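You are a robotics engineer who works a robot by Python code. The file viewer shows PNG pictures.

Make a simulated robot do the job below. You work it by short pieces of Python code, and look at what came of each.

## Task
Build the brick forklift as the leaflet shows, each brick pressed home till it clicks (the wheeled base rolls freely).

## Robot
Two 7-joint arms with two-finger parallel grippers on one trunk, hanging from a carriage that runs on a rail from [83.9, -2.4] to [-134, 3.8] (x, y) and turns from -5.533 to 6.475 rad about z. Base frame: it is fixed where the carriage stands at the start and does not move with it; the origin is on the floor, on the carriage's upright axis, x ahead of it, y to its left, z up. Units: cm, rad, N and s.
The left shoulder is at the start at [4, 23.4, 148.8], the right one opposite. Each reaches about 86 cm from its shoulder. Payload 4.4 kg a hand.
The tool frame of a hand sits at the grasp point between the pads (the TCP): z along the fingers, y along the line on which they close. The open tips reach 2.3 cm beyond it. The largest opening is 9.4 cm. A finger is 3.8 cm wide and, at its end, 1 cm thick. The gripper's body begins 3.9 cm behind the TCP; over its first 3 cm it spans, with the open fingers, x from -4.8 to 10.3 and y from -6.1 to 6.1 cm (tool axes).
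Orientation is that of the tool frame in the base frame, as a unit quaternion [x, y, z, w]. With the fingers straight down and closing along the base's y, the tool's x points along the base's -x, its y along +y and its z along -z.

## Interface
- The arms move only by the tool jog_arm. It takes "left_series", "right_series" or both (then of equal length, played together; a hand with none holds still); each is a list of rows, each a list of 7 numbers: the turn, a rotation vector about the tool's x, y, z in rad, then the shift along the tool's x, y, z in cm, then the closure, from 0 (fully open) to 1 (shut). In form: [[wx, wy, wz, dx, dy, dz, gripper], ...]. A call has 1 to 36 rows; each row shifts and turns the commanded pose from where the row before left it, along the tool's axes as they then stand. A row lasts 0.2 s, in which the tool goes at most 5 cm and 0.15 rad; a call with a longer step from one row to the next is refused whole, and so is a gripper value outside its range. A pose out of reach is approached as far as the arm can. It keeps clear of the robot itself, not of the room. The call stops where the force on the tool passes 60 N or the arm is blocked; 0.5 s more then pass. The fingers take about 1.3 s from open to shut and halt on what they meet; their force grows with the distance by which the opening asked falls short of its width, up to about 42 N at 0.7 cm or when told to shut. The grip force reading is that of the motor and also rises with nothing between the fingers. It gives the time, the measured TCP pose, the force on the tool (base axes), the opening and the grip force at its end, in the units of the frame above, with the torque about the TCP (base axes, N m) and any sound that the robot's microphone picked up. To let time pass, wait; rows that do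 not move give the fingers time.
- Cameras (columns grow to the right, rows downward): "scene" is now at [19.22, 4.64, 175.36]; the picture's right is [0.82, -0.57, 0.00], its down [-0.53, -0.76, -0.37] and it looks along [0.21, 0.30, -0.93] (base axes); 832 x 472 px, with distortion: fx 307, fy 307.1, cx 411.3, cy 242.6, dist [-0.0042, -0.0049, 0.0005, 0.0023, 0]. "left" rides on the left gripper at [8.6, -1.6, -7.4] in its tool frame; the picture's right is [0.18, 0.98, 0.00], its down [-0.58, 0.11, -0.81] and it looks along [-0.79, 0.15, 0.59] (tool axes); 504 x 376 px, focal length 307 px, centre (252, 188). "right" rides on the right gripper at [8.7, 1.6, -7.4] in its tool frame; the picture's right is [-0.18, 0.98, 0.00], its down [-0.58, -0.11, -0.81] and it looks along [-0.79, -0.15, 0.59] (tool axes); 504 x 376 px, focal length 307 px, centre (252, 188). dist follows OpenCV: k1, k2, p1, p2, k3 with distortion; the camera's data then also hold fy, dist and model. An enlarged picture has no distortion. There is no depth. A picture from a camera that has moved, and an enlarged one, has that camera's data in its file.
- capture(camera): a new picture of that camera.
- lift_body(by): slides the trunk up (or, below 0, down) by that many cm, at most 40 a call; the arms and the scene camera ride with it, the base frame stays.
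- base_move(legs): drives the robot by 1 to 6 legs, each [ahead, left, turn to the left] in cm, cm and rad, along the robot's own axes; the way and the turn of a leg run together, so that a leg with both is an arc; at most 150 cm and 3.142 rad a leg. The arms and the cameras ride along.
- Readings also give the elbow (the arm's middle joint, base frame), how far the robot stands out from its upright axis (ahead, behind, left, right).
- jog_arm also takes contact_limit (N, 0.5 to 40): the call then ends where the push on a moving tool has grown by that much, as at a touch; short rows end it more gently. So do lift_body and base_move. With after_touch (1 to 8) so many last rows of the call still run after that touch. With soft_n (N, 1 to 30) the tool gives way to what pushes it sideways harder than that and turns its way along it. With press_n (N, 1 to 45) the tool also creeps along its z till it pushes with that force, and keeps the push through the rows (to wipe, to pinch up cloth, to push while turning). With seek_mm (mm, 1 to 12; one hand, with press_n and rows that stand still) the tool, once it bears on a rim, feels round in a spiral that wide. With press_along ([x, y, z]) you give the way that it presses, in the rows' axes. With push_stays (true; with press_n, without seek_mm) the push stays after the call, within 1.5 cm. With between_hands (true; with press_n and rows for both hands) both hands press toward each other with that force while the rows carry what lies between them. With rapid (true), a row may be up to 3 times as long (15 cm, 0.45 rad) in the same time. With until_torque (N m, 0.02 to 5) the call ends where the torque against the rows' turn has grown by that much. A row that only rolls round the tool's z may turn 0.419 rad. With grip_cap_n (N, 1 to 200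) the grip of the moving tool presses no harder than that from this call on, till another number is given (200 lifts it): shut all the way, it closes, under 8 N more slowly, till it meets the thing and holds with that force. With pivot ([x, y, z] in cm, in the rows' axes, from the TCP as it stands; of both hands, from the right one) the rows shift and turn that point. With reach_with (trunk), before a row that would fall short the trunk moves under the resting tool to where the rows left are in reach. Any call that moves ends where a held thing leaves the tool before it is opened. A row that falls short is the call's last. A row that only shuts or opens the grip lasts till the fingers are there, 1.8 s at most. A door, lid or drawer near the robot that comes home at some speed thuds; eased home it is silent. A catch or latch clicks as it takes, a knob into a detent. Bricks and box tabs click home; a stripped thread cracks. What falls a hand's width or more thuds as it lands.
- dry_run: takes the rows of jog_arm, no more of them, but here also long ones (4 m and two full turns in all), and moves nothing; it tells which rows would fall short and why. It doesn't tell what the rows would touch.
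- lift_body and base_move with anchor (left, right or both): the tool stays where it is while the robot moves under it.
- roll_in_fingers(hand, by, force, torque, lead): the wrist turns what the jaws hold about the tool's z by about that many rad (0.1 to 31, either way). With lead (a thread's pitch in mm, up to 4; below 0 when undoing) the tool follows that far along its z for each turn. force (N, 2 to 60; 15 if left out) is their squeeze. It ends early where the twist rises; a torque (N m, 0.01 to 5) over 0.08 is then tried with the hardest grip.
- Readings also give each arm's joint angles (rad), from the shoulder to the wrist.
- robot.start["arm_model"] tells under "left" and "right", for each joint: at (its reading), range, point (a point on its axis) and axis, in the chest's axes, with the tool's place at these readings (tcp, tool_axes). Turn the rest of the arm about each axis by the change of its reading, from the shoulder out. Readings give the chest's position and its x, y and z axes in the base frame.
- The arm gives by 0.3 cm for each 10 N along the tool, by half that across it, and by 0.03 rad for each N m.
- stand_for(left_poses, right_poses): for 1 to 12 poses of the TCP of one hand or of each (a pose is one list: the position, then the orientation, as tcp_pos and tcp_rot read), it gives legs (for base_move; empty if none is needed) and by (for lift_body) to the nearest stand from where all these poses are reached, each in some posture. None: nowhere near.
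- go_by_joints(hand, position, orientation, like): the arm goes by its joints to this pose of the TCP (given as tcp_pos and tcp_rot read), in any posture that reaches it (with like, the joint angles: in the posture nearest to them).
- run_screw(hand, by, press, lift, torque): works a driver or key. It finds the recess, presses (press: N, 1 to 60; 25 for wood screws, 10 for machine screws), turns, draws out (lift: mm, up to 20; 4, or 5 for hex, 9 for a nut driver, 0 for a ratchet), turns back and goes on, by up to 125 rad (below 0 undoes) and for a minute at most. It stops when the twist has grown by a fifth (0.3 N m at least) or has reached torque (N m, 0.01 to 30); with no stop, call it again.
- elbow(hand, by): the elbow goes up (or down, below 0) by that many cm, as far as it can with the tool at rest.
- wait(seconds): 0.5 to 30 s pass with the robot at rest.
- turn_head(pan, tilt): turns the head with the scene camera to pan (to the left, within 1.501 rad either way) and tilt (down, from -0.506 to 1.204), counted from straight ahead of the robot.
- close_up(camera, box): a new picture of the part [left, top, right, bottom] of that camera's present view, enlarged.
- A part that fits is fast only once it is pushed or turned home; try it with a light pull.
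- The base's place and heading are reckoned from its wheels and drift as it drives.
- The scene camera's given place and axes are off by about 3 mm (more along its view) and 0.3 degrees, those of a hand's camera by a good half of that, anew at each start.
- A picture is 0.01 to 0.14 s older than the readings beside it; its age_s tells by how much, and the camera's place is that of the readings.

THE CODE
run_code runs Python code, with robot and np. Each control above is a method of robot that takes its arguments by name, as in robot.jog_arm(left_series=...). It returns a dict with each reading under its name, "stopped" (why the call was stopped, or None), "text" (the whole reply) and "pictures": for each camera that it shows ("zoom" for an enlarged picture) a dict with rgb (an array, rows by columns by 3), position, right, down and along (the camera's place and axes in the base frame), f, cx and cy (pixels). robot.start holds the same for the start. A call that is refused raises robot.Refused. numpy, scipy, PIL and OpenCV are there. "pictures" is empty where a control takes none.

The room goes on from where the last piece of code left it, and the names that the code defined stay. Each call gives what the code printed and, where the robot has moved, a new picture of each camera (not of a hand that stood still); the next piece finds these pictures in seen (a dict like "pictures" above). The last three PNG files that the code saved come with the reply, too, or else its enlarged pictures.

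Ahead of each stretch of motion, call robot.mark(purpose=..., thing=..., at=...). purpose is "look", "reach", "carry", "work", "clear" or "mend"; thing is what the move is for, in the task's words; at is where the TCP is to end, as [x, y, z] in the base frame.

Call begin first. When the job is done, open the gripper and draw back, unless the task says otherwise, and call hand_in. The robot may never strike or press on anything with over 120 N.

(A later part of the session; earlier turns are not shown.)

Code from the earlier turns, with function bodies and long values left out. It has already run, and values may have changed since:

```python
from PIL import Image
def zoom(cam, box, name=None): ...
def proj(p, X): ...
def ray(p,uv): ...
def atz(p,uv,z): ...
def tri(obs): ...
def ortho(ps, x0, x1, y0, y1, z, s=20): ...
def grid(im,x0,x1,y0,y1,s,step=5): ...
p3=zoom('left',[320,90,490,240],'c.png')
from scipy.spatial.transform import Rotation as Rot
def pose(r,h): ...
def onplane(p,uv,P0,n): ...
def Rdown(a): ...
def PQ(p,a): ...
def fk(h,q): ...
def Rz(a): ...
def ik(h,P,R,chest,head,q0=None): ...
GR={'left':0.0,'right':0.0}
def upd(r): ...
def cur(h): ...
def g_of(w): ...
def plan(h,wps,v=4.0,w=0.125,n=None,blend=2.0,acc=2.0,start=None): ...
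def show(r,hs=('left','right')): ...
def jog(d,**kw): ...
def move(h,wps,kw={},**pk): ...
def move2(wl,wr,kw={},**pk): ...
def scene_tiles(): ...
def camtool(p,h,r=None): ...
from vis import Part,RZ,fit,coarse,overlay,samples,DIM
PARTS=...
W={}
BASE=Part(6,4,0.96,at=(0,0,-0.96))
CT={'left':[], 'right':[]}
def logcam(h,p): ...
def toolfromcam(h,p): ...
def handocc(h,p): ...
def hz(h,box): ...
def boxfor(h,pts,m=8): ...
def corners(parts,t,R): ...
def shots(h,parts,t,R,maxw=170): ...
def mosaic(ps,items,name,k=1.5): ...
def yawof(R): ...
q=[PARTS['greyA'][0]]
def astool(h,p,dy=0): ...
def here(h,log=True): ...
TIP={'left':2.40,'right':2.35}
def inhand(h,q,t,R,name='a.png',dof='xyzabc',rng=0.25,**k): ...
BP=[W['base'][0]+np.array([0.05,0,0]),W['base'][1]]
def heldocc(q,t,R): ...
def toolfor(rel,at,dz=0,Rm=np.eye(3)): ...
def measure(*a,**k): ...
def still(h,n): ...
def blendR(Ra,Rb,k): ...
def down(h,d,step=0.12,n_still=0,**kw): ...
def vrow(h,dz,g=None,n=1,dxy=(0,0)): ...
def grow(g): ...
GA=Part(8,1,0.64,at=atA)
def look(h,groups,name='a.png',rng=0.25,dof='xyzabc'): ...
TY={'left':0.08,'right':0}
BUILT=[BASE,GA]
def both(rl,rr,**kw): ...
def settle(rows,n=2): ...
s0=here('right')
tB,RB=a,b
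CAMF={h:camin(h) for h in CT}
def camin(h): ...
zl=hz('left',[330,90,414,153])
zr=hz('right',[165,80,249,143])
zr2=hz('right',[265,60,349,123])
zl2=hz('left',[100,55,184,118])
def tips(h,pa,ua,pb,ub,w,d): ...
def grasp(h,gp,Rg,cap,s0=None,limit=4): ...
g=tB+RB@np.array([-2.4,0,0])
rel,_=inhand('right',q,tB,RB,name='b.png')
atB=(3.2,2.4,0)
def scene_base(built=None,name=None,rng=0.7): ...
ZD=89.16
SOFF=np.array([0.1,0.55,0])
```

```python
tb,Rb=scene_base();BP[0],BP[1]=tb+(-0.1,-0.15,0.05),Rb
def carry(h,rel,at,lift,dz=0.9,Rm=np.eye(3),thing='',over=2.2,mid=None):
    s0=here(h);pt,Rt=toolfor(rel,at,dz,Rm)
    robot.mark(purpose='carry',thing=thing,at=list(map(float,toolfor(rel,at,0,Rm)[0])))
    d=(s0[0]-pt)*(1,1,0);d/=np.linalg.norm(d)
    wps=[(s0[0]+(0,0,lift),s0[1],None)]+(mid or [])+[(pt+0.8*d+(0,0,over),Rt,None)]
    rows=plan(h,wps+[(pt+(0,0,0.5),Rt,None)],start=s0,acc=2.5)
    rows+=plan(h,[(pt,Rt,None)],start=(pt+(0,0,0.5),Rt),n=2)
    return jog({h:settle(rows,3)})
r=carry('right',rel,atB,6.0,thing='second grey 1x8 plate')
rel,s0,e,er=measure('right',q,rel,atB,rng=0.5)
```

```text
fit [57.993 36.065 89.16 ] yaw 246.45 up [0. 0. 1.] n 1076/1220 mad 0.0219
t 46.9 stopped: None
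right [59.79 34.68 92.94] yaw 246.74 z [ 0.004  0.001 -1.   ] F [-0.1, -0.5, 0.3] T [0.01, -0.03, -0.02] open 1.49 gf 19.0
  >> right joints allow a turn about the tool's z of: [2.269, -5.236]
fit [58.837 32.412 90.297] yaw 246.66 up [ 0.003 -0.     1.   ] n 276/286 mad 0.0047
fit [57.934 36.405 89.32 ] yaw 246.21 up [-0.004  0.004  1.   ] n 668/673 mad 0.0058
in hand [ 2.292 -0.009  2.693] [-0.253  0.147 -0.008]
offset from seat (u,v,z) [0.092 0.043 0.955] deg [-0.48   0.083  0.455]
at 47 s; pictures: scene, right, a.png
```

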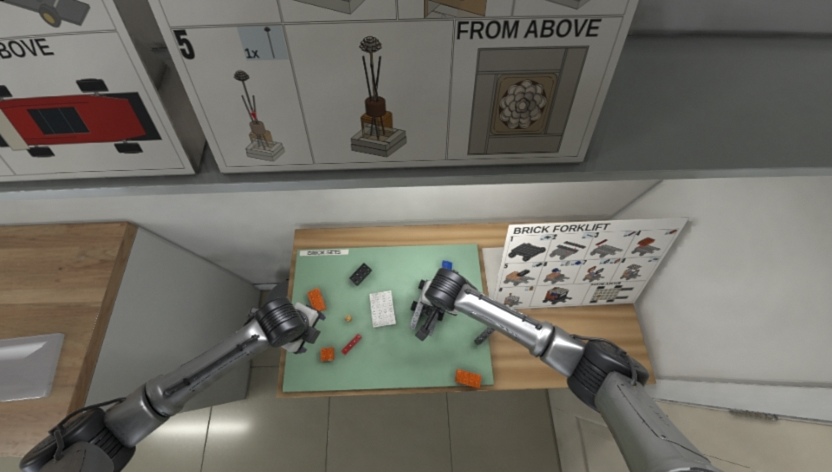

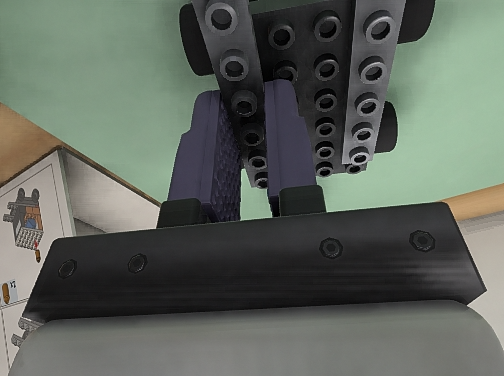

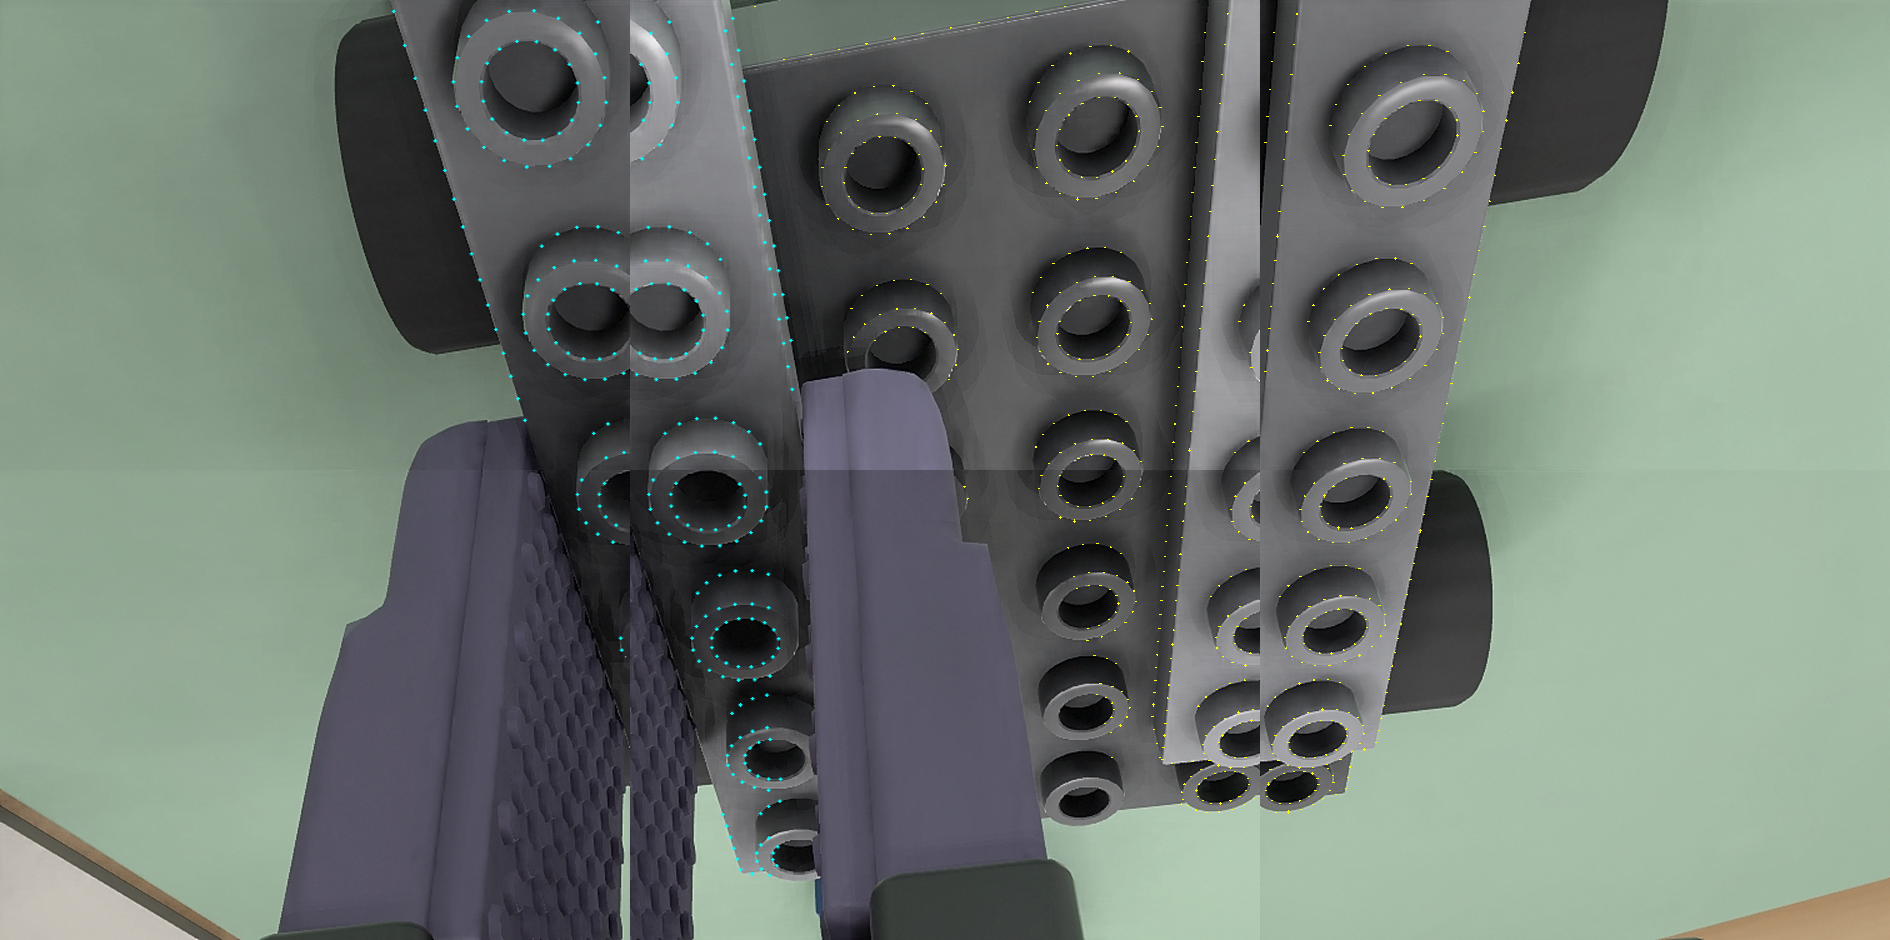

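```python
def trim(h,rel,s0,at,dz,Rm=np.eye(3),tilt=0.0,gain=1.0,settle_n=2,ref=None):
    """move the held part over its seat; yaw in full, tilt by the given share"""
    pt,Rt=toolfor(rel,at,dz,Rm);rv=Rot.from_matrix(Rt@s0[1].T).as_rotvec()*(tilt,tilt,1)
    R2=Rot.from_rotvec(rv).as_matrix()@s0[1]
    c=rel[0] if ref is None else np.array(ref)
    p2=pt+Rt@c-R2@c;d=p2-s0[0];d[:2]*=gain;print('trim',d,np.degrees(rv))
    return jog({h:settle(plan(h,[(s0[0]+d,R2,None)],start=s0,v=0.3,acc=1),settle_n)})
r=trim('right',rel,s0,atB,0.58,ref=(0,0,2.7))
rel,s0,e,er=measure('right',q,rel,atB,rng=0.25,name=None)
ev=e[1]-2.4*np.radians(er[2]);print(ev)
if abs(e[0])<0.09 and abs(ev)<0.07 and abs(er[2])<0.7:
    robot.mark(purpose='work',thing='second grey 1x8 plate',at=list(map(float,toolfor(rel,atB)[0])))
    r=down('right',0.9,0.1,contact_limit=10)
    rel,s0,e,er=measure('right',q,rel,atB,rng=0.3,name=None)
Image.fromarray(np.zeros((8,8,3),np.uint8)).save('z.png')
```

```text
trim [ 0.016  0.092 -0.379] [-0.    -0.    -0.454]
t 48.0 stopped: None
right [60.06 34.82 92.54] yaw 246.17 z [ 0.003  0.002 -1.   ] F [0.1, -0.1, -0.1] T [-0.02, 0.03, 0.03] open 1.49 gf 18.7
  >> right joints allow a turn about the tool's z of: [2.269, -5.236]
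fit [58.925 32.677 89.901] yaw 246.19 up [ 0.002 -0.003  1.   ] n 255/263 mad 0.0049
fit [57.921 36.544 89.28 ] yaw 246.21 up [-0.004  0.003  1.   ] n 619/627 mad 0.0057
in hand [ 2.286 -0.011  2.701] [-0.277  0.057 -0.01 ]
offset from seat (u,v,z) [-0.066  0.082  0.607] deg [-0.431  0.162 -0.02 ]
0.08294340126826706
at 48 s; pictures: scene, right, z.png
```

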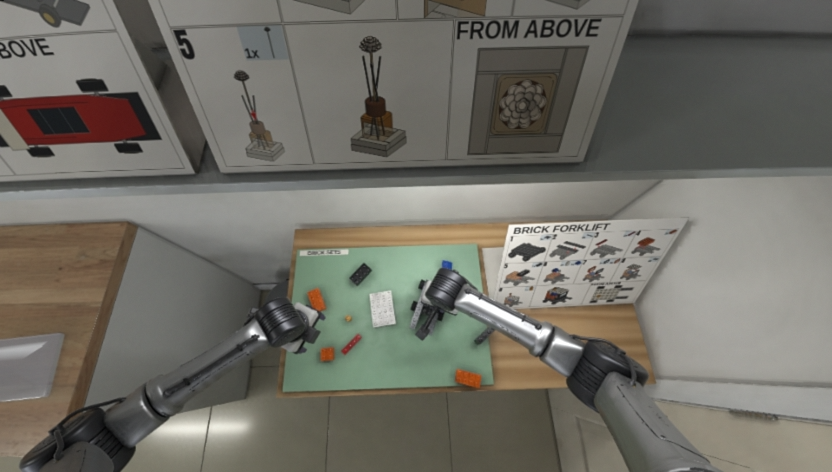

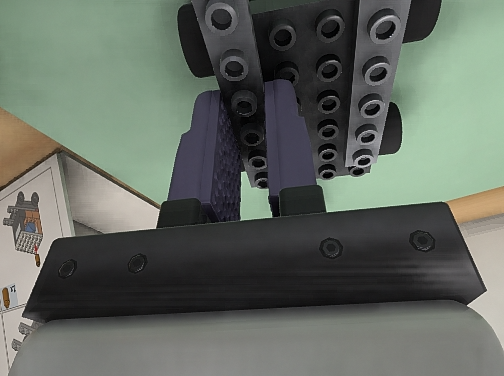

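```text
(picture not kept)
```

```python
def seton(h,e,depth,limit,step=0.1,gain=0.9,**kw):
    t,R=cur(h);lat=-gain*(BP[1]@np.array([e[0],e[1],0]));lat[2]=0
    rows=[[0,0,0,*map(float,R.T@(lat+(0,0,-0.03))),GR[h]],[0,0,0,*map(float,R.T@np.array([0,0,-0.04])),GR[h]]]
    n=int(np.ceil((depth-0.07)/step));rows+=[[0,0,0,*map(float,R.T@np.array([0,0,-(depth-0.07)/n])),GR[h]]]*n
    return jog({h:rows},contact_limit=limit,**kw)
robot.mark(purpose='work',thing='second grey 1x8 plate',at=list(map(float,toolfor(rel,atB)[0])))
r=seton('right',e,0.95,10)
rel,s0,e,er=measure('right',q,rel,atB,rng=0.3,name=None)
Image.fromarray(np.zeros((8,8,3),np.uint8)).save('z.png')
```

```text
t 50.1 stopped: stopped in row 8 (right hand): the force on the tool changed by as much as was asked; the commanded pose now lies on the row's line, as far along as the tool got
right [59.71 34.78 92.23] yaw 246.17 z [ 0.003  0.002 -1.   ] F [0.2, -0.3, 1.2] T [0.01, 0.0, 0.0] open 1.49 gf 18.7
  >> right joints allow a turn about the tool's z of: [2.269, -5.236]
  >> stopped in row 8 (right hand): the force on the tool changed by as much as was asked; the commanded pose now lies on the row's line, as far along as the tool got
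fit [58.822 32.642 89.648] yaw 246.21 up [ 0.001 -0.001  1.   ] n 263/268 mad 0.0046
fit [58.072 36.571 89.251] yaw 246.20 up [-0.003  0.003  1.   ] n 593/599 mad 0.0062
in hand [ 2.286 -0.013  2.702] [-0.119  0.124  0.011]
offset from seat (u,v,z) [ 0.092 -0.127  0.383] deg [-0.266  0.141  0.011]
at 50 s; pictures: scene, z.png
```

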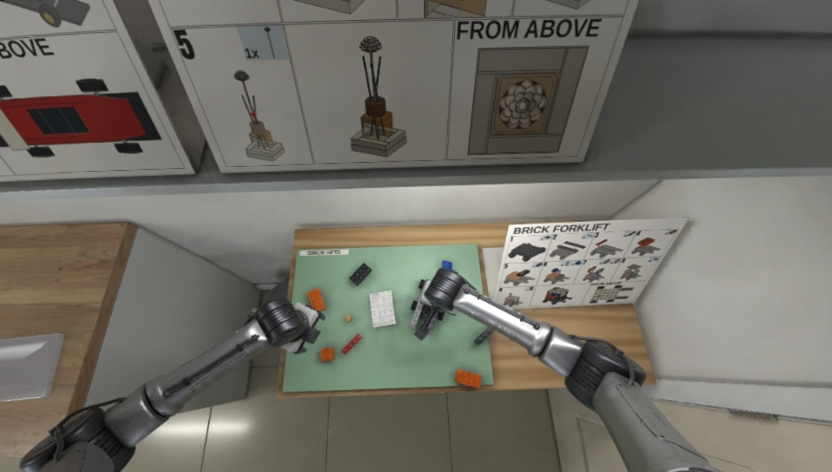

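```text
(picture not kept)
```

```python
def nudge(h,e,dz,gain=0.55,n=2,ns=2):
    lat=-gain*(BP[1]@np.array([e[0],e[1],0]))
    return jog({h:vrow(h,dz,None,n,lat[:2])+still(h,ns)})
def blank(): Image.fromarray(np.zeros((8,8,3),np.uint8)).save('z.png')
r=jog({'right':vrow('right',0.13)+vrow('right',0,None,2,(-0.55*(BP[1]@np.array([e[0],e[1],0])))[:2])+still('right',2)})
rel,s0,e,er=measure('right',q,rel,atB,rng=0.3,name=None);blank()
```

```text
t 51.3 stopped: None
right [59.84 34.8  92.31] yaw 246.17 z [ 0.002  0.001 -1.   ] F [-0.1, 0.6, 0.1] T [0.01, -0.03, 0.0] open 1.49 gf 19.1
  >> right joints allow a turn about the tool's z of: [2.269, -5.236]
fit [58.996 32.568 89.801] yaw 246.02 up [ 0.004 -0.004  1.   ] n 262/266 mad 0.0046
fit [58.156 36.516 89.305] yaw 246.02 up [-0.002  0.     1.   ] n 623/631 mad 0.0057
in hand [ 2.286 -0.011  2.701] [-0.316  0.064  0.001]
offset from seat (u,v,z) [ 0.065 -0.026  0.492] deg [-0.399  0.129  0.008]
at 51 s; pictures: scene, z.png
```

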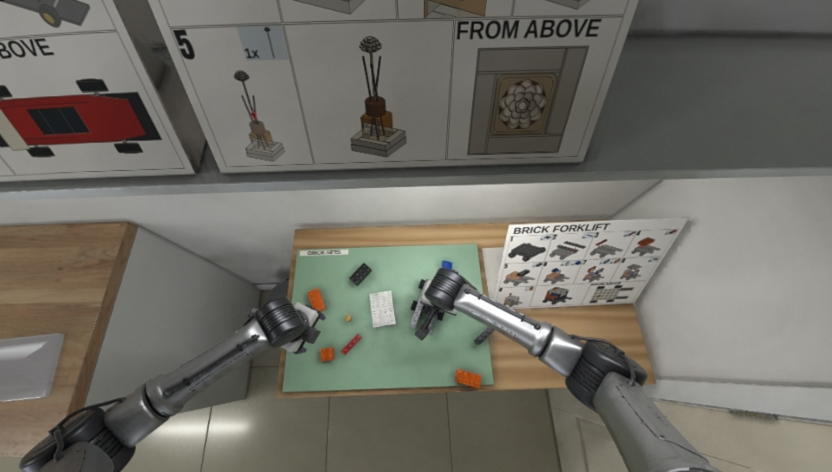

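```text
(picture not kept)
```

```python
r=seton('right',e,0.8,10,gain=0.6)
rel,s0,e,er=measure('right',q,rel,atB,rng=0.3,name=None);blank()
```

```text
t 53.5 stopped: stopped in row 8 (right hand): the force on the tool changed by as much as was asked; the commanded pose now lies on the row's line, as far along as the tool got
right [59.91 34.93 92.33] yaw 246.08 z [ 0.006  0.006 -1.   ] F [-0.1, 0.5, 1.0] T [-0.03, 0.0, 0.0] open 1.49 gf 18.6
  >> right joints allow a turn about the tool's z of: [2.269, -5.236]
  >> stopped in row 8 (right hand): the force on the tool changed by as much as was asked; the commanded pose now lies on the row's line, as far along as the tool got
fit [58.945 32.698 89.674] yaw 246.16 up [ 0.001 -0.007  1.   ] n 265/275 mad 0.0045
fit [58.075 36.657 89.293] yaw 246.21 up [-0.004  0.004  1.   ] n 641/644 mad 0.0060
in hand [ 2.285 -0.011  2.702] [-0.27   0.038  0.   ]
offset from seat (u,v,z) [ 0.072 -0.004  0.364] deg [-0.484  0.473 -0.05 ]
at 54 s; pictures: scene, z.png
```

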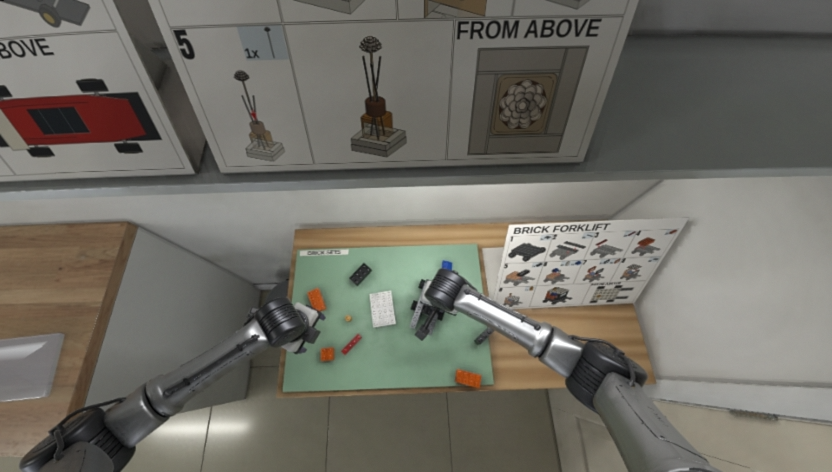

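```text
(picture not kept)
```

```python
def relift(h,e,up=0.12,gain=0.9):
    return jog({h:vrow(h,up)+vrow(h,0,None,2,(-gain*(BP[1]@np.array([e[0],e[1],0])))[:2])+still(h,2)})
r=relift('right',e+(0.02,0,0))
rel,s0,e,er=measure('right',q,rel,atB,rng=0.3,name=None);blank()
```

```text
t 54.6 stopped: None
right [59.84 34.91 92.48] yaw 246.08 z [ 0.001 -0.002 -1.   ] F [0.0, -0.5, -0.3] T [0.05, 0.03, -0.01] open 1.49 gf 18.9
  >> right joints allow a turn about the tool's z of: [2.269, -5.236]
fit [58.947 32.841 89.678] yaw 246.15 up [0.002 0.001 1.   ] n 261/270 mad 0.0044
fit [58.073 36.696 89.186] yaw 246.17 up [-0.003  0.003  1.   ] n 633/634 mad 0.0060
in hand [ 2.286 -0.011  2.7  ] [-0.313  0.062  0.001]
offset from seat (u,v,z) [-0.026 -0.041  0.478] deg [-0.325 -0.009 -0.021]
at 55 s; pictures: scene, z.png
```

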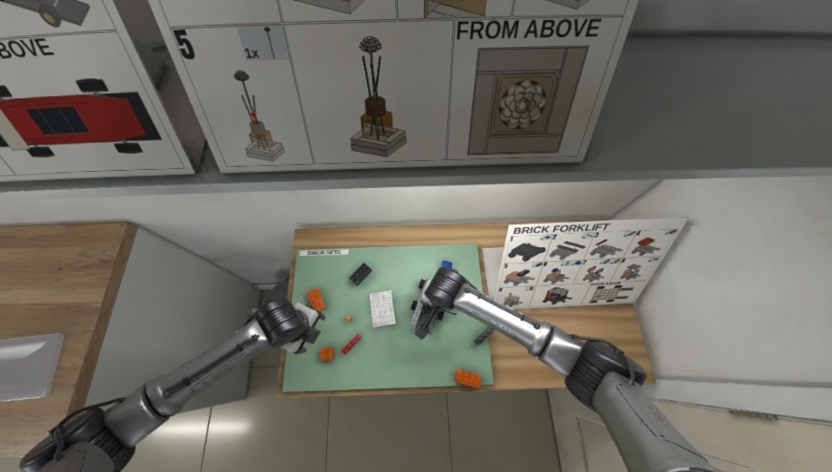

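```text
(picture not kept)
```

```python
r=seton('right',np.array([0,e[1],0]),0.9,12,gain=0.5)
rel,s0,e,er=measure('right',q,rel,atB,rng=0.3,name=None);blank()
```

```text
t 57.2 stopped: stopped in row 10 (right hand): the force on the tool changed by as much as was asked; the commanded pose now lies on the row's line, as far along as the tool got
right [59.82 34.98 92.23] yaw 246.08 z [ 0.004  0.001 -1.   ] F [-0.1, -0.9, 0.2] T [0.03, -0.01, -0.01] open 1.49 gf 19.2
  >> right joints allow a turn about the tool's z of: [2.269, -5.236]
  >> stopped in row 10 (right hand): the force on the tool changed by as much as was asked; the commanded pose now lies on the row's line, as far along as the tool got
fit [59.015 32.885 89.522] yaw 246.14 up [-0.002  0.002  1.   ] n 258/263 mad 0.0053
fit [58.109 36.765 89.27 ] yaw 245.94 up [-0.002  0.004  1.   ] n 603/614 mad 0.0061
in hand [ 2.285 -0.013  2.702] [-0.087  0.07   0.012]
offset from seat (u,v,z) [-0.026  0.009  0.233] deg [-0.059  0.104  0.199]
at 57 s; pictures: scene, z.png
```

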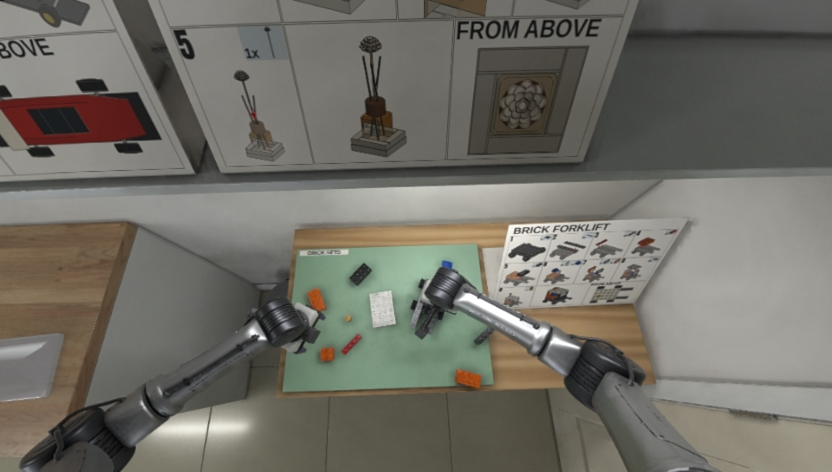

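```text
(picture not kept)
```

```python
g1=g_of(2.5)
r=jog({'right':grow(g1)+vrow('right',1.15,g1,2)+grow(1.0)},grip_cap_n=15)
GB=Part(8,1,0.64,at=atB);TIP['right']=2.53;TIP['left']=2.6
def heard(r): return 'click' in r['text']
r=down('right',0.45+0.23+0.4,0.17,n_still=1)
s0,_=look('right',[GB],name=None,rng=0.5)
if not heard(r):
    r=down('right',0.35,0.17,n_still=1);s0,_=look('right',[GB],name=None,rng=0.5)
if not heard(r):
    r=down('right',0.35,0.17,n_still=1);s0,_=look('right',[GB],name=None,rng=0.5)
blank()
```

```text
t 60.5 stopped: None
right [60.04 34.96 93.33] yaw 246.08 z [ 0.004  0.001 -1.   ] F [-0.1, 0.3, -0.5] T [-0.02, -0.03, 0.03] open 0.03 gf 25.3
  >> right joints allow a turn about the tool's z of: [2.269, -5.236]
t 62.1 stopped: None
right [59.95 35.1  92.68] yaw 246.17 z [ 0.009  0.001 -1.   ] F [3.8, -1.9, 12.8] T [-0.12, -0.11, -0.03] open 0.03 gf 24.9
  >> right joints allow a turn about the tool's z of: [2.269, -5.236]
  >> heard: click
fit [57.983 36.749 89.268] yaw 245.94 up [-0.004  0.004  1.   ] n 816/827 mad 0.0058
fit [58.893 32.876 89.252] yaw 246.11 up [-0.014 -0.007  1.   ] n 116/123 mad 0.0033
  offset from seat [-0.035  0.01  -0.037] deg [0.251 0.833 0.161]
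tip in model frame [0.914 2.436 0.996]
at 62 s; pictures: scene, right, z.png
```

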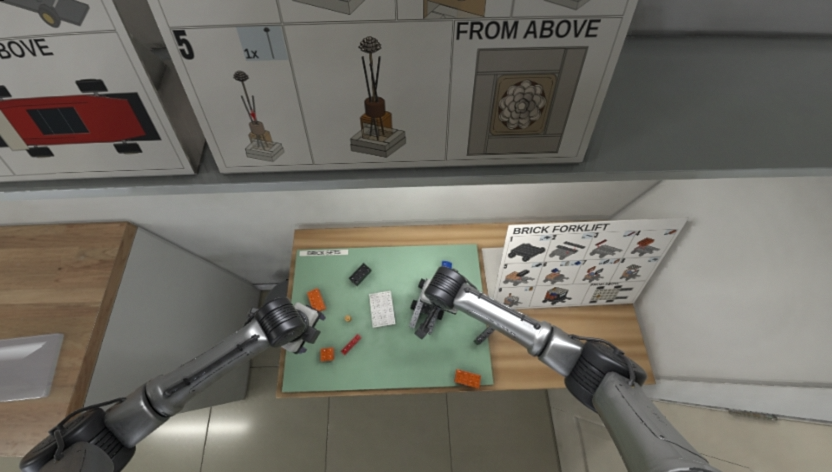

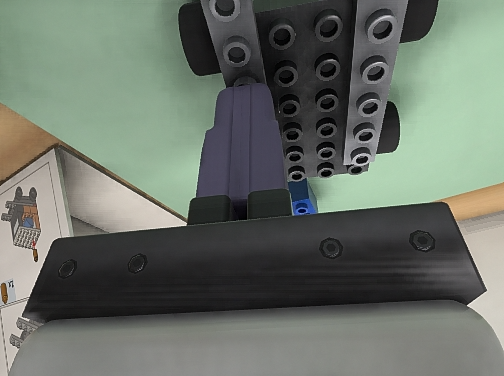

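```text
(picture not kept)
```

```python
BUILT=[BASE,GA,GB];TIP['right']=2.51;TIP['left']=2.6
qr=[PARTS['red'][0]]
tR,RR=W['red'][0]+(0.3,0.48,0.05),RZ(133.3)
ps=shots('left',qr,tR,RR);a,b=coarse(qr,tR,RR,ps,rng=0.4);a,b,_=fit(qr,a,b,ps,'xyzc');tR,RR=a,b
gR=tR+RR@np.array([-1.35,0,0]);gR[2]=85.89+TIP['left']+0.12
def Rtilt(yaw,tilt): return Rdown(yaw)@Rot.from_rotvec([0,-np.radians(tilt),0]).as_matrix()
Rs=Rtilt(yawof(BP[1]),42);print(Rs[:,2],Rs[:,0])
CORN=np.array([1.8,0,2.51])
def bycorner(pm,R): return BP[0]+RZ(yawof(BP[1]))@np.array(pm,float)-R@CORN
sr=here('right');sl=here('left')
R1=Rtilt(yawof(BP[1]),14)
wr=[(sr[0]+(0,0,2.0),sr[1],None),(bycorner((5.0,2.4,3.0),R1),R1,None),(bycorner((8.55,2.4,2.0),Rs),Rs,None)]
rr=settle(plan('right',wr,start=sr,v=2.5,blend=1.0))
rl=settle(plan('left',[(gR+(-0.7,0.3,4.5),Rdown(yawof(RR)),None),(gR+(0,0,2.4),Rdown(yawof(RR)),None)],start=sl,v=2.5))
print(robot.dry_run(right_series=rr)['text'],robot.dry_run(left_series=rl)['text'],wr[-1][0])
```

```text
fit [35.576 25.78  85.823] yaw 133.38 up [0. 0. 1.] n 272/277 mad 0.0058
[ 0.273  0.611 -0.743] [-0.303 -0.679 -0.669]
every row is in reach every row is in reach [56.549 27.651 94.338]
at 62 s; pictures: scene, 270_zoom.png
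```

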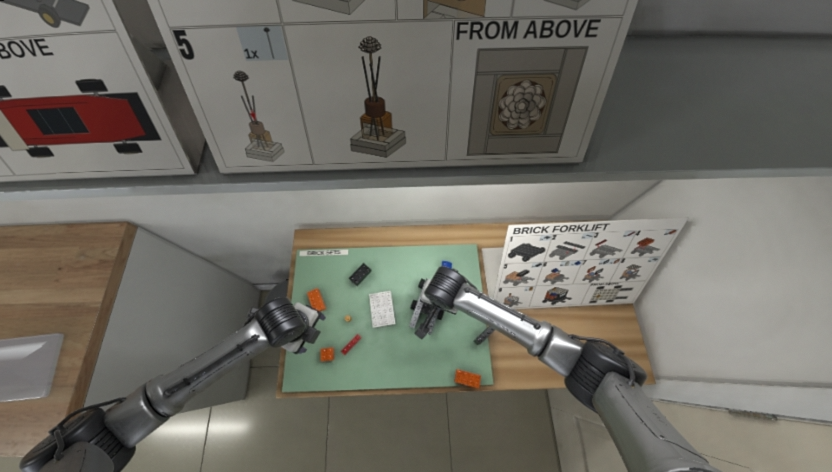

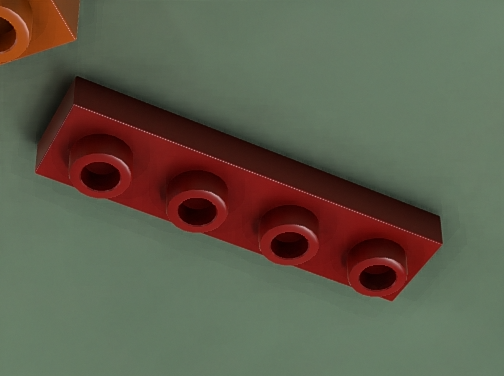

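```python
robot.mark(purpose='reach',thing='red 1x4 plate (right hand steadies the wheeled base)',at=list(map(float,gR)))
r=both(rl,rr)
ps=shots('left',qr,tR,RR);a,b=coarse(qr,tR,RR,ps,rng=0.3);a,b,_=fit(qr,a,b,ps,'xyzc');tR,RR=a,b
sr,_=look('right',[],name='a.png',rng=0.4)
print('corner',BP[1].T@(sr[0]+sr[1]@CORN-BP[0]))
```

```text
t 64.6 stopped: None
left [36.32 24.86 90.91] yaw 133.08 z [ 0.003  0.001 -1.   ] F [0.1, -0.9, 0.4] T [-0.01, 0.03, -0.02] open 7.59 gf 0.0
right [56.72 27.68 93.81] yaw 245.58 z [ 0.27   0.61  -0.745] F [0.1, 0.6, 0.1] T [0.0, 0.0, 0.01] open 0.03 gf 24.7
  >> left joints allow a turn about the tool's z of: [2.793, -3.142]
  >> right joints allow a turn about the tool's z of: [1.92, -5.76]
fit [35.578 25.995 85.924] yaw 133.49 up [0. 0. 1.] n 334/335 mad 0.0080
fit [58.064 36.899 89.245] yaw 245.93 up [0.003 0.003 1.   ] n 1402/1485 mad 0.0081
tip in model frame [7.304 2.404 2.722]
corner [8.64  2.396 1.515]
at 65 s; pictures: scene, right, left, a.png
```

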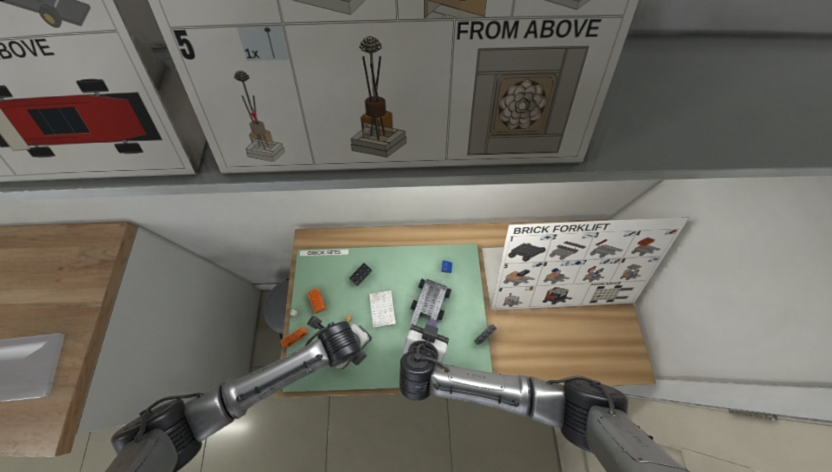

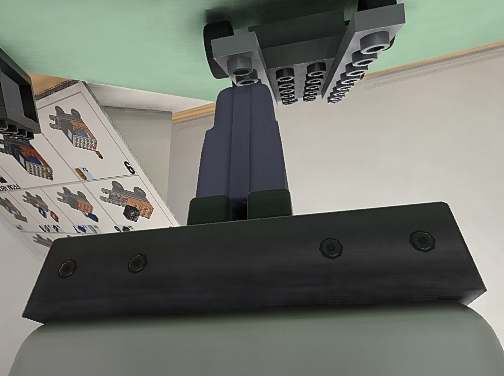

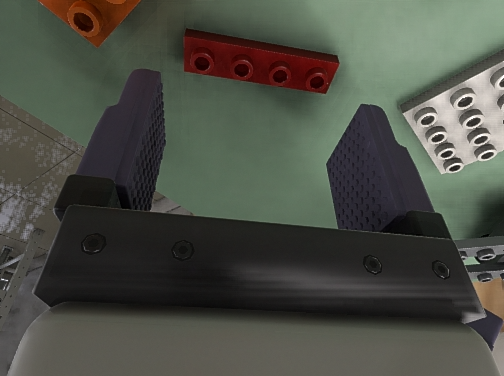

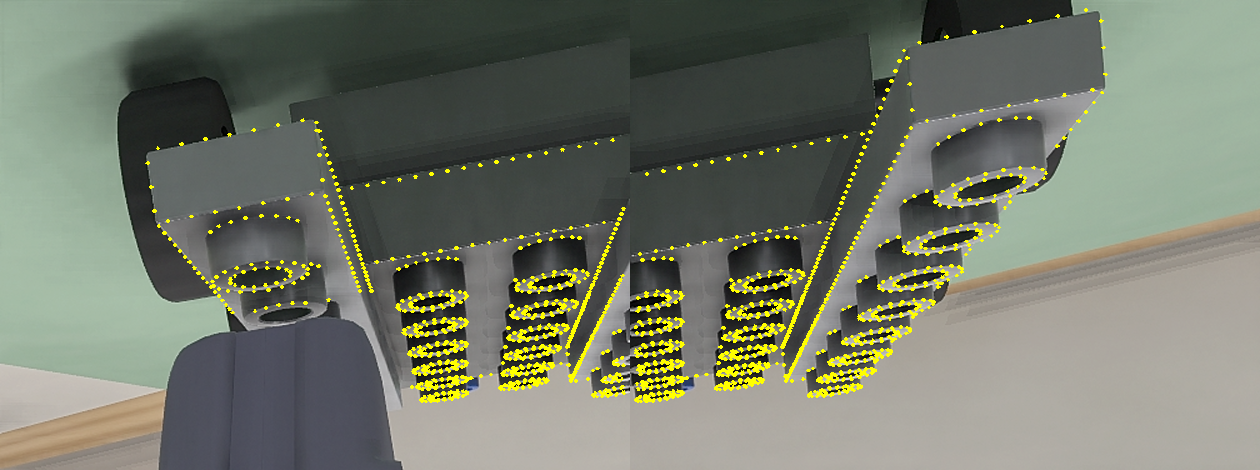

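```python
sl=here('left')
gR=tR+RR@np.array([-1.35,0,0]);gR[2]=tR[2]+TIP['left']+0.14
gR=gR-Rdown(yawof(RR))@np.array([0,TY['left'],0])
r=both(settle(plan('left',[(gR,Rdown(yawof(RR)),None)],start=sl,v=1.0),1),vrow('right',-0.36,None,3),contact_limit=4)
assert r['stopped'] is None
r=jog({'left':grow(1.0)+[[0,0,0,0,0,0,1.0]]},grip_cap_n=30)
rel,_=inhand('left',qr,tR,RR,name=None,dof='xyzc')
sr,_=look('right',[],name='b.png',rng=0.3)
print('corner',BP[1].T@(sr[0]+sr[1]@CORN-BP[0]))
```

```text
t 66.2 stopped: None
left [36.28 24.79 88.71] yaw 133.59 z [ 0.  0. -1.] F [0.4, 0.1, 0.3] T [0.0, 0.01, -0.01] open 7.59 gf 0.1
right [56.75 27.51 93.52] yaw 245.46 z [ 0.271  0.61  -0.744] F [-0.4, 0.5, 0.3] T [0.02, -0.01, -0.02] open 0.03 gf 24.6
  >> left joints allow a turn about the tool's z of: [2.793, -3.142]
  >> right joints allow a turn about the tool's z of: [1.92, -5.76]
t 67.5 stopped: None
left [36.27 24.79 88.69] yaw 133.59 z [ 0.001 -0.003 -1.   ] F [-0.1, -0.3, 1.1] T [0.0, 0.0, 0.01] open 6.29 gf 25.6
  >> left joints allow a turn about the tool's z of: [2.793, -3.142]
fit [35.674 26.015 85.951] yaw 133.72 up [0. 0. 1.] n 305/308 mad 0.0079
in hand [1.324 0.113 2.817] [0.083 0.045 0.004]
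fit [58.145 36.725 89.223] yaw 245.90 up [0.001 0.001 1.   ] n 1366/1445 mad 0.0080
tip in model frame [7.389 2.373 2.405]
corner [8.727 2.365 1.201]
at 68 s; pictures: scene, right, left, b.png
```

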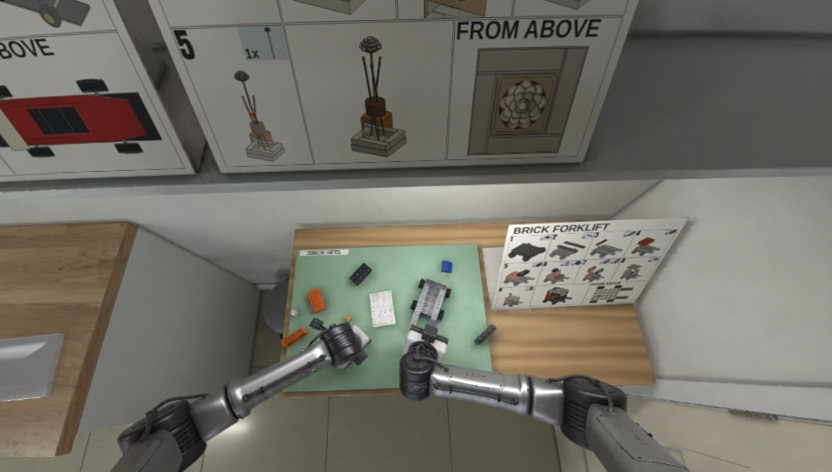

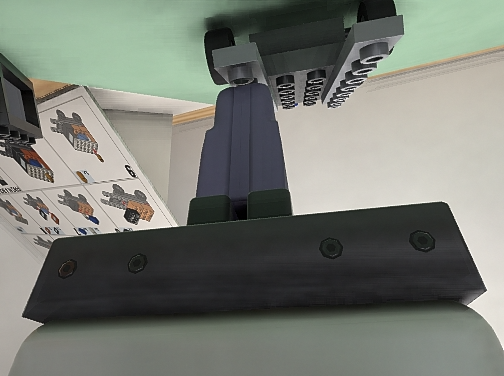

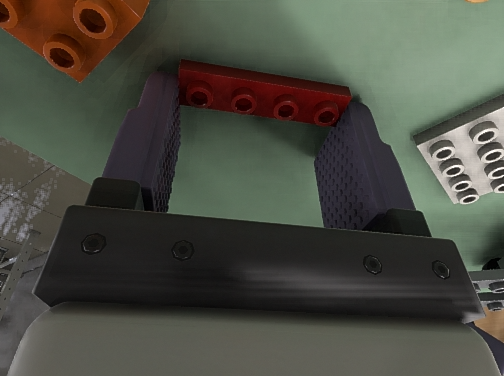

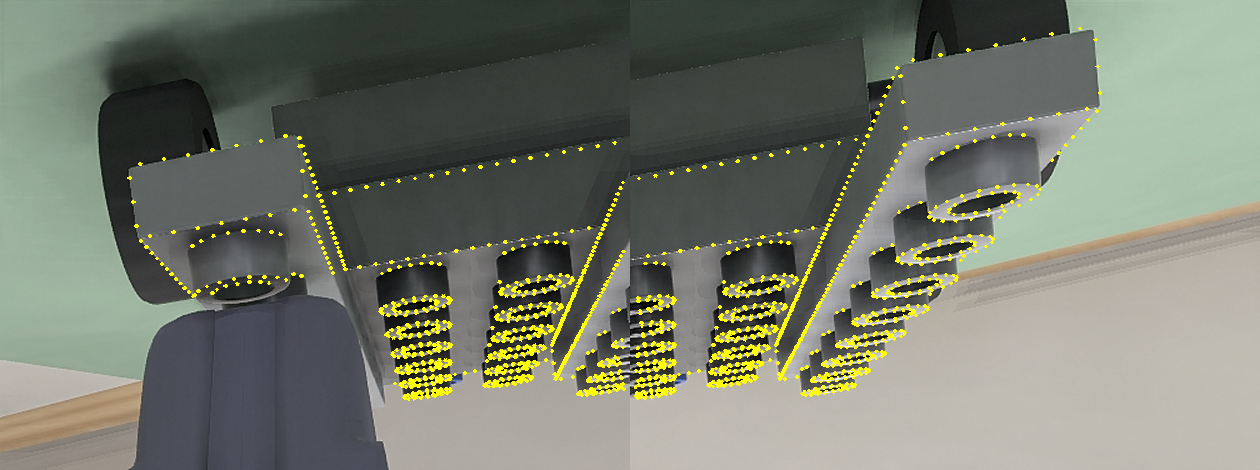

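```python
def Mw(x,y,z): return BP[0]+RZ(yawof(BP[1]))@np.array([x,y,z],float)
atR=(-4,0,0)
BP[0]=BP[0]+(0.1,0.0,-0.05)
r=carry('left',rel,atR,5.5,dz=1.05,thing='red 1x4 plate',mid=[(Mw(-4.5,-10,6.5),Rdown(215),None)])
rel,s0,e,er=measure('left',qr,rel,atR,rng=0.4)
```

```text
t 73.2 stopped: None
left [60.33 41.27 93.2 ] yaw 245.66 z [-0.002  0.003 -1.   ] F [0.0, 0.5, 0.3] T [0.01, -0.03, -0.01] open 6.29 gf 25.6
  >> left joints allow a turn about the tool's z of: [4.014, 0.0]
fit [59.662 39.987 90.455] yaw 245.69 up [-0.004 -0.01   1.   ] n 314/314 mad 0.0065
fit [58.015 36.91  89.232] yaw 246.16 up [-0.002  0.008  1.   ] n 362/362 mad 0.0055
in hand [1.342 0.107 2.791] [ 0.088 -0.538  0.047]
offset from seat (u,v,z) [0.528 0.27  1.244] deg [-0.351  0.994 -0.477]
at 73 s; pictures: scene, left, a.png
```

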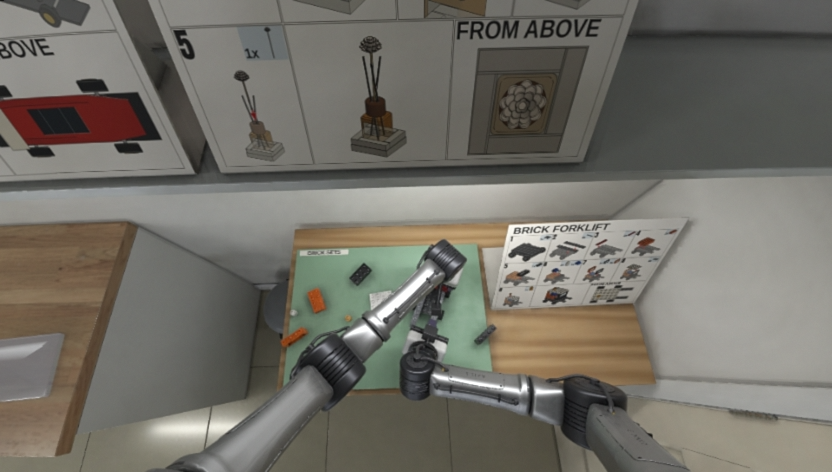

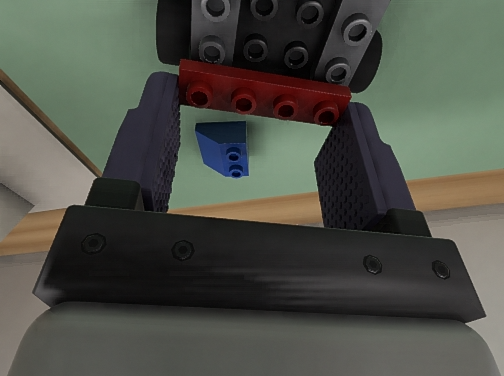

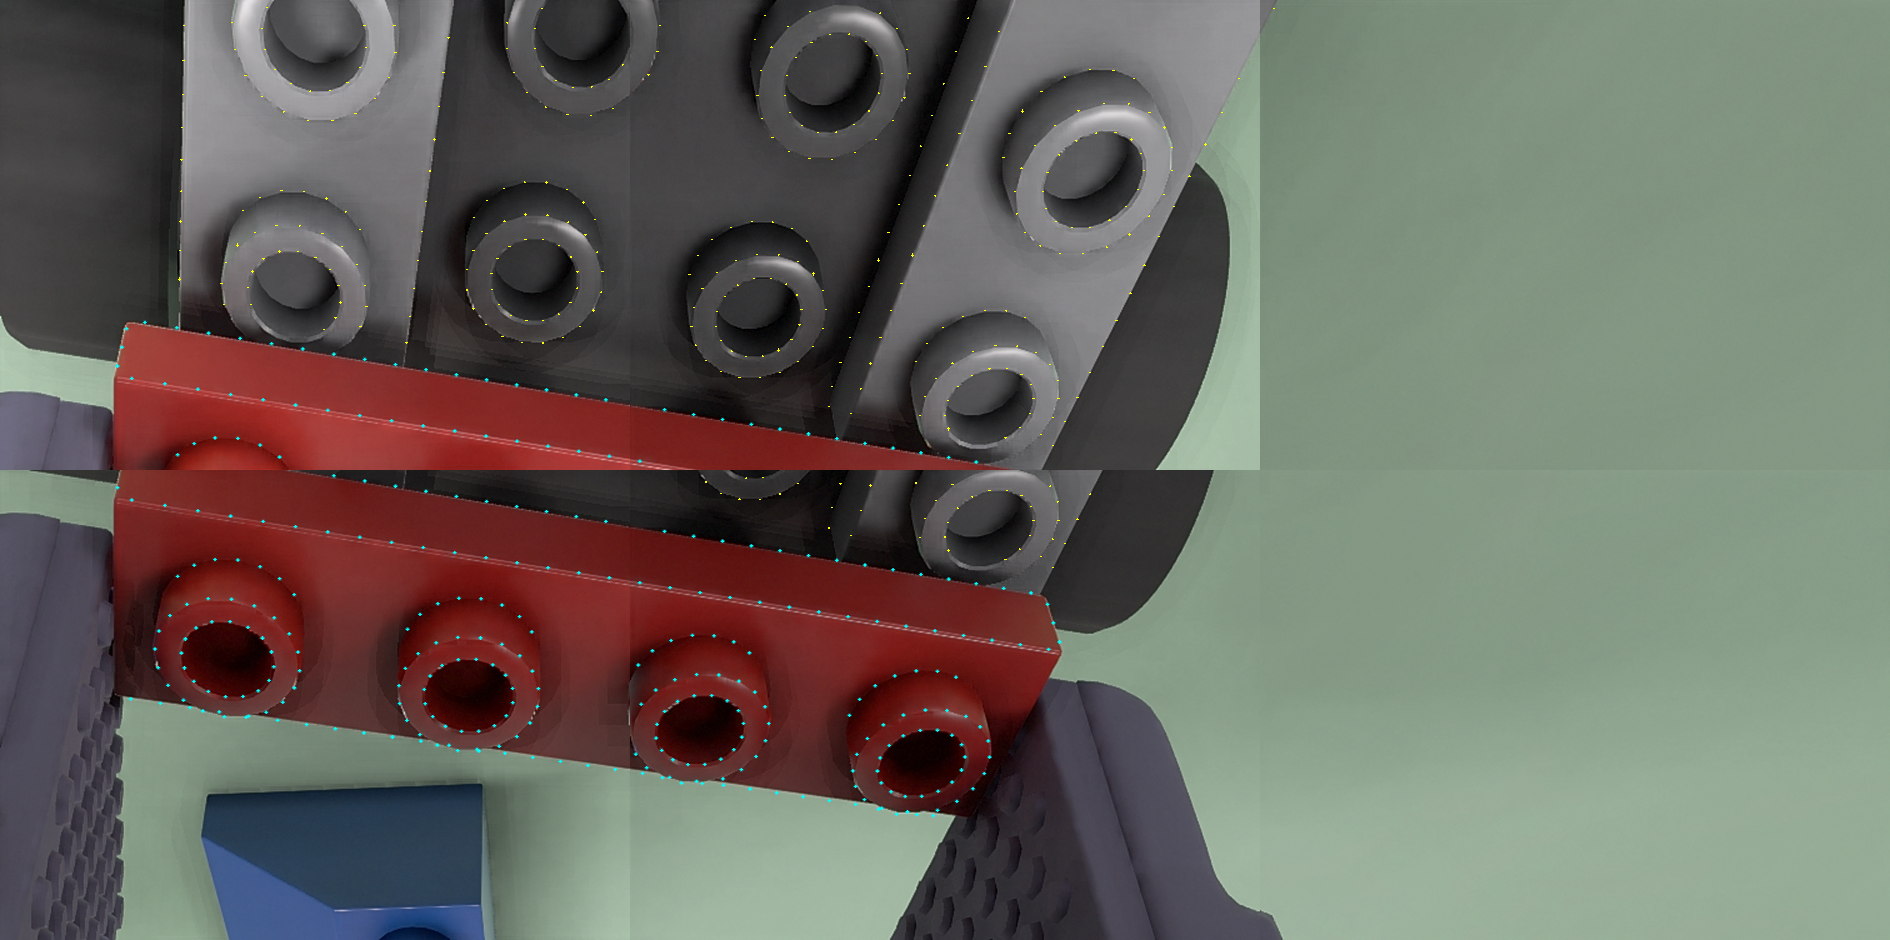

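```python
def trim2(h,e,er,dz,gain=0.85,ubias=-0.02,rel_=None):
    t,R=cur(h);lat=-gain*(BP[1]@np.array([e[0]-ubias,e[1],0]));lat[2]=0
    dyaw=-np.radians(er[2]) if abs(er[2])>0.25 else 0.0
    Rn=Rot.from_rotvec([0,0,dyaw]).as_matrix()@R
    c=(rel_ or rel)[0];piv=R@c-Rn@c;drop=np.array([0,0,dz-e[2]])
    rows=plan(h,[(t+piv+lat*0.85+drop*0.3,Rn,None),(t+piv+lat+drop,Rn,None)],start=(t,R),v=0.35,acc=1,blend=0.1)
    return jog({h:settle(rows,2)})
r=trim2('left',e,er,0.78)
rel,s0,e,er=measure('left',qr,rel,atR,rng=0.3,name=None);blank()
```

```text
t 74.5 stopped: None
left [60.25 41.99 92.57] yaw 246.17 z [-0.002  0.003 -1.   ] F [0.4, 0.5, -0.2] T [0.01, 0.02, 0.03] open 6.29 gf 25.2
  >> left joints allow a turn about the tool's z of: [3.84, 0.0]
fit [59.572 40.662 89.886] yaw 246.03 up [-0.004  0.001  1.   ] n 463/464 mad 0.0071
fit [58.063 36.926 89.192] yaw 246.15 up [-0.004  0.011  1.   ] n 365/368 mad 0.0054
in hand [1.357 0.104 2.785] [0.262 0.035 0.148]
offset from seat (u,v,z) [-0.021 -0.125  0.731] deg [-0.205  0.56  -0.121]
at 75 s; pictures: scene, left, z.png
```

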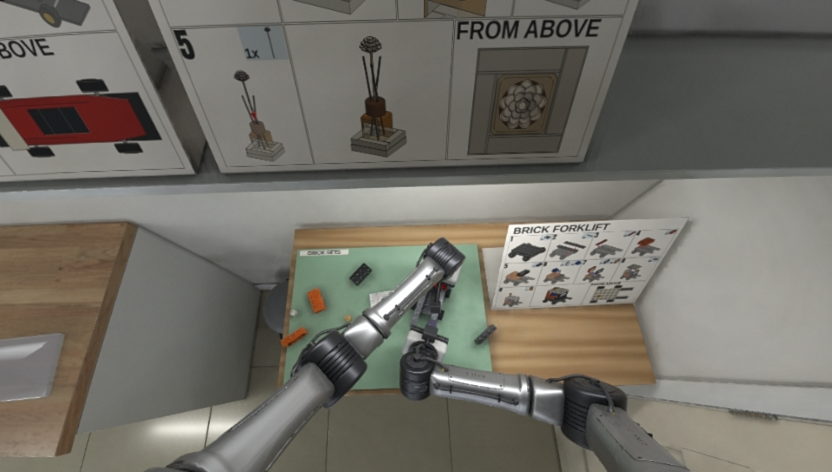

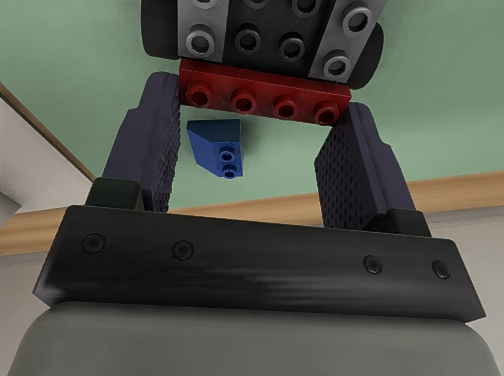

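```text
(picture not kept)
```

```python
r=trim2('left',e,er,0.5,gain=0.6)
rel,s0,e,er=measure('left',qr,rel,atR,rng=0.2,name=None);blank()
```

```text
t 75.4 stopped: None
left [60.41 41.79 92.58] yaw 246.17 z [ 0.  0. -1.] F [-1.1, 0.6, 2.3] T [-0.06, -0.04, 0.0] open 6.29 gf 24.8
  >> left joints allow a turn about the tool's z of: [3.84, 0.0]
fit [59.828 40.508 89.737] yaw 245.89 up [-0.003  0.012  1.   ] n 518/527 mad 0.0052
fit [58.142 36.932 89.135] yaw 246.16 up [-0.002  0.01   1.   ] n 436/438 mad 0.0055
in hand [1.374 0.1   2.778] [0.507 0.602 0.293]
offset from seat (u,v,z) [0.052 0.101 0.633] deg [ 0.112 -0.111 -0.265]
at 75 s; pictures: scene, z.png
```

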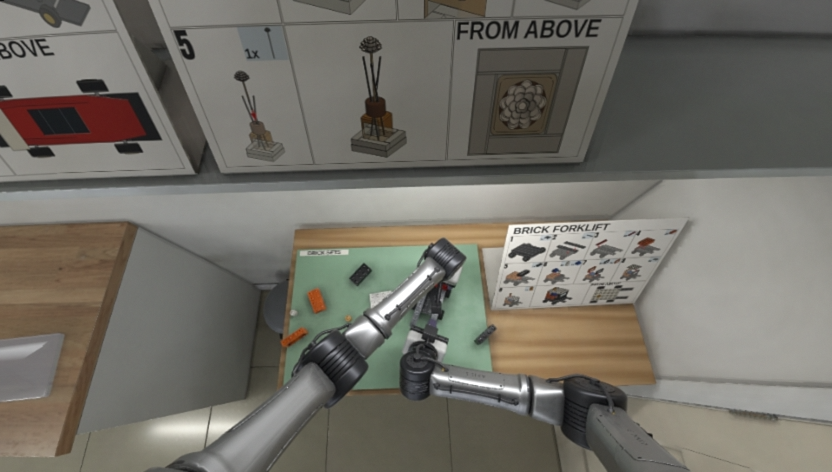

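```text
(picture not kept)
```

```python
def mrow(h,du,dv,dz,n=1,g=None):
    d=RZ(yawof(BP[1]))@np.array([du,dv,0.]);return vrow(h,dz,g,n,d[:2])
r=jog({'left':mrow('left',0,0,0.24)+mrow('left',-0.17,-0.05,0,2)+mrow('left',0,0,-0.24,2)+still('left',2)})
rel,s0,e,er=measure('left',qr,rel,atR,rng=0.25,name=None);blank()
```

```text
t 76.9 stopped: None
left [60.45 41.81 92.44] yaw 246.17 z [-0.002  0.003 -1.   ] F [0.0, 1.1, 0.1] T [0.02, -0.01, -0.01] open 6.29 gf 25.6
  >> left joints allow a turn about the tool's z of: [3.84, 0.0]
fit [59.941 40.593 89.695] yaw 246.00 up [-0.002  0.004  1.   ] n 526/527 mad 0.0066
fit [58.077 36.896 89.157] yaw 246.13 up [-0.003  0.006  1.   ] n 442/445 mad 0.0056
in hand [1.36  0.103 2.791] [0.362 0.31  0.182]
offset from seat (u,v,z) [-0.133  0.212  0.554] deg [-0.118  0.104 -0.135]
at 77 s; pictures: scene, z.png
```

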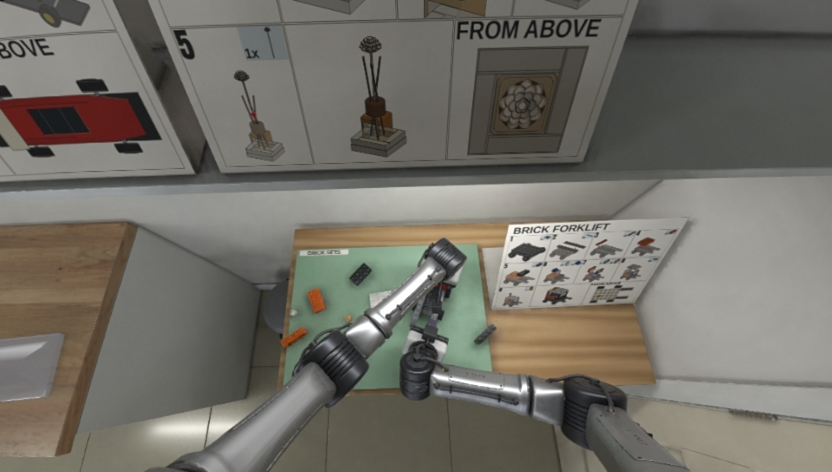

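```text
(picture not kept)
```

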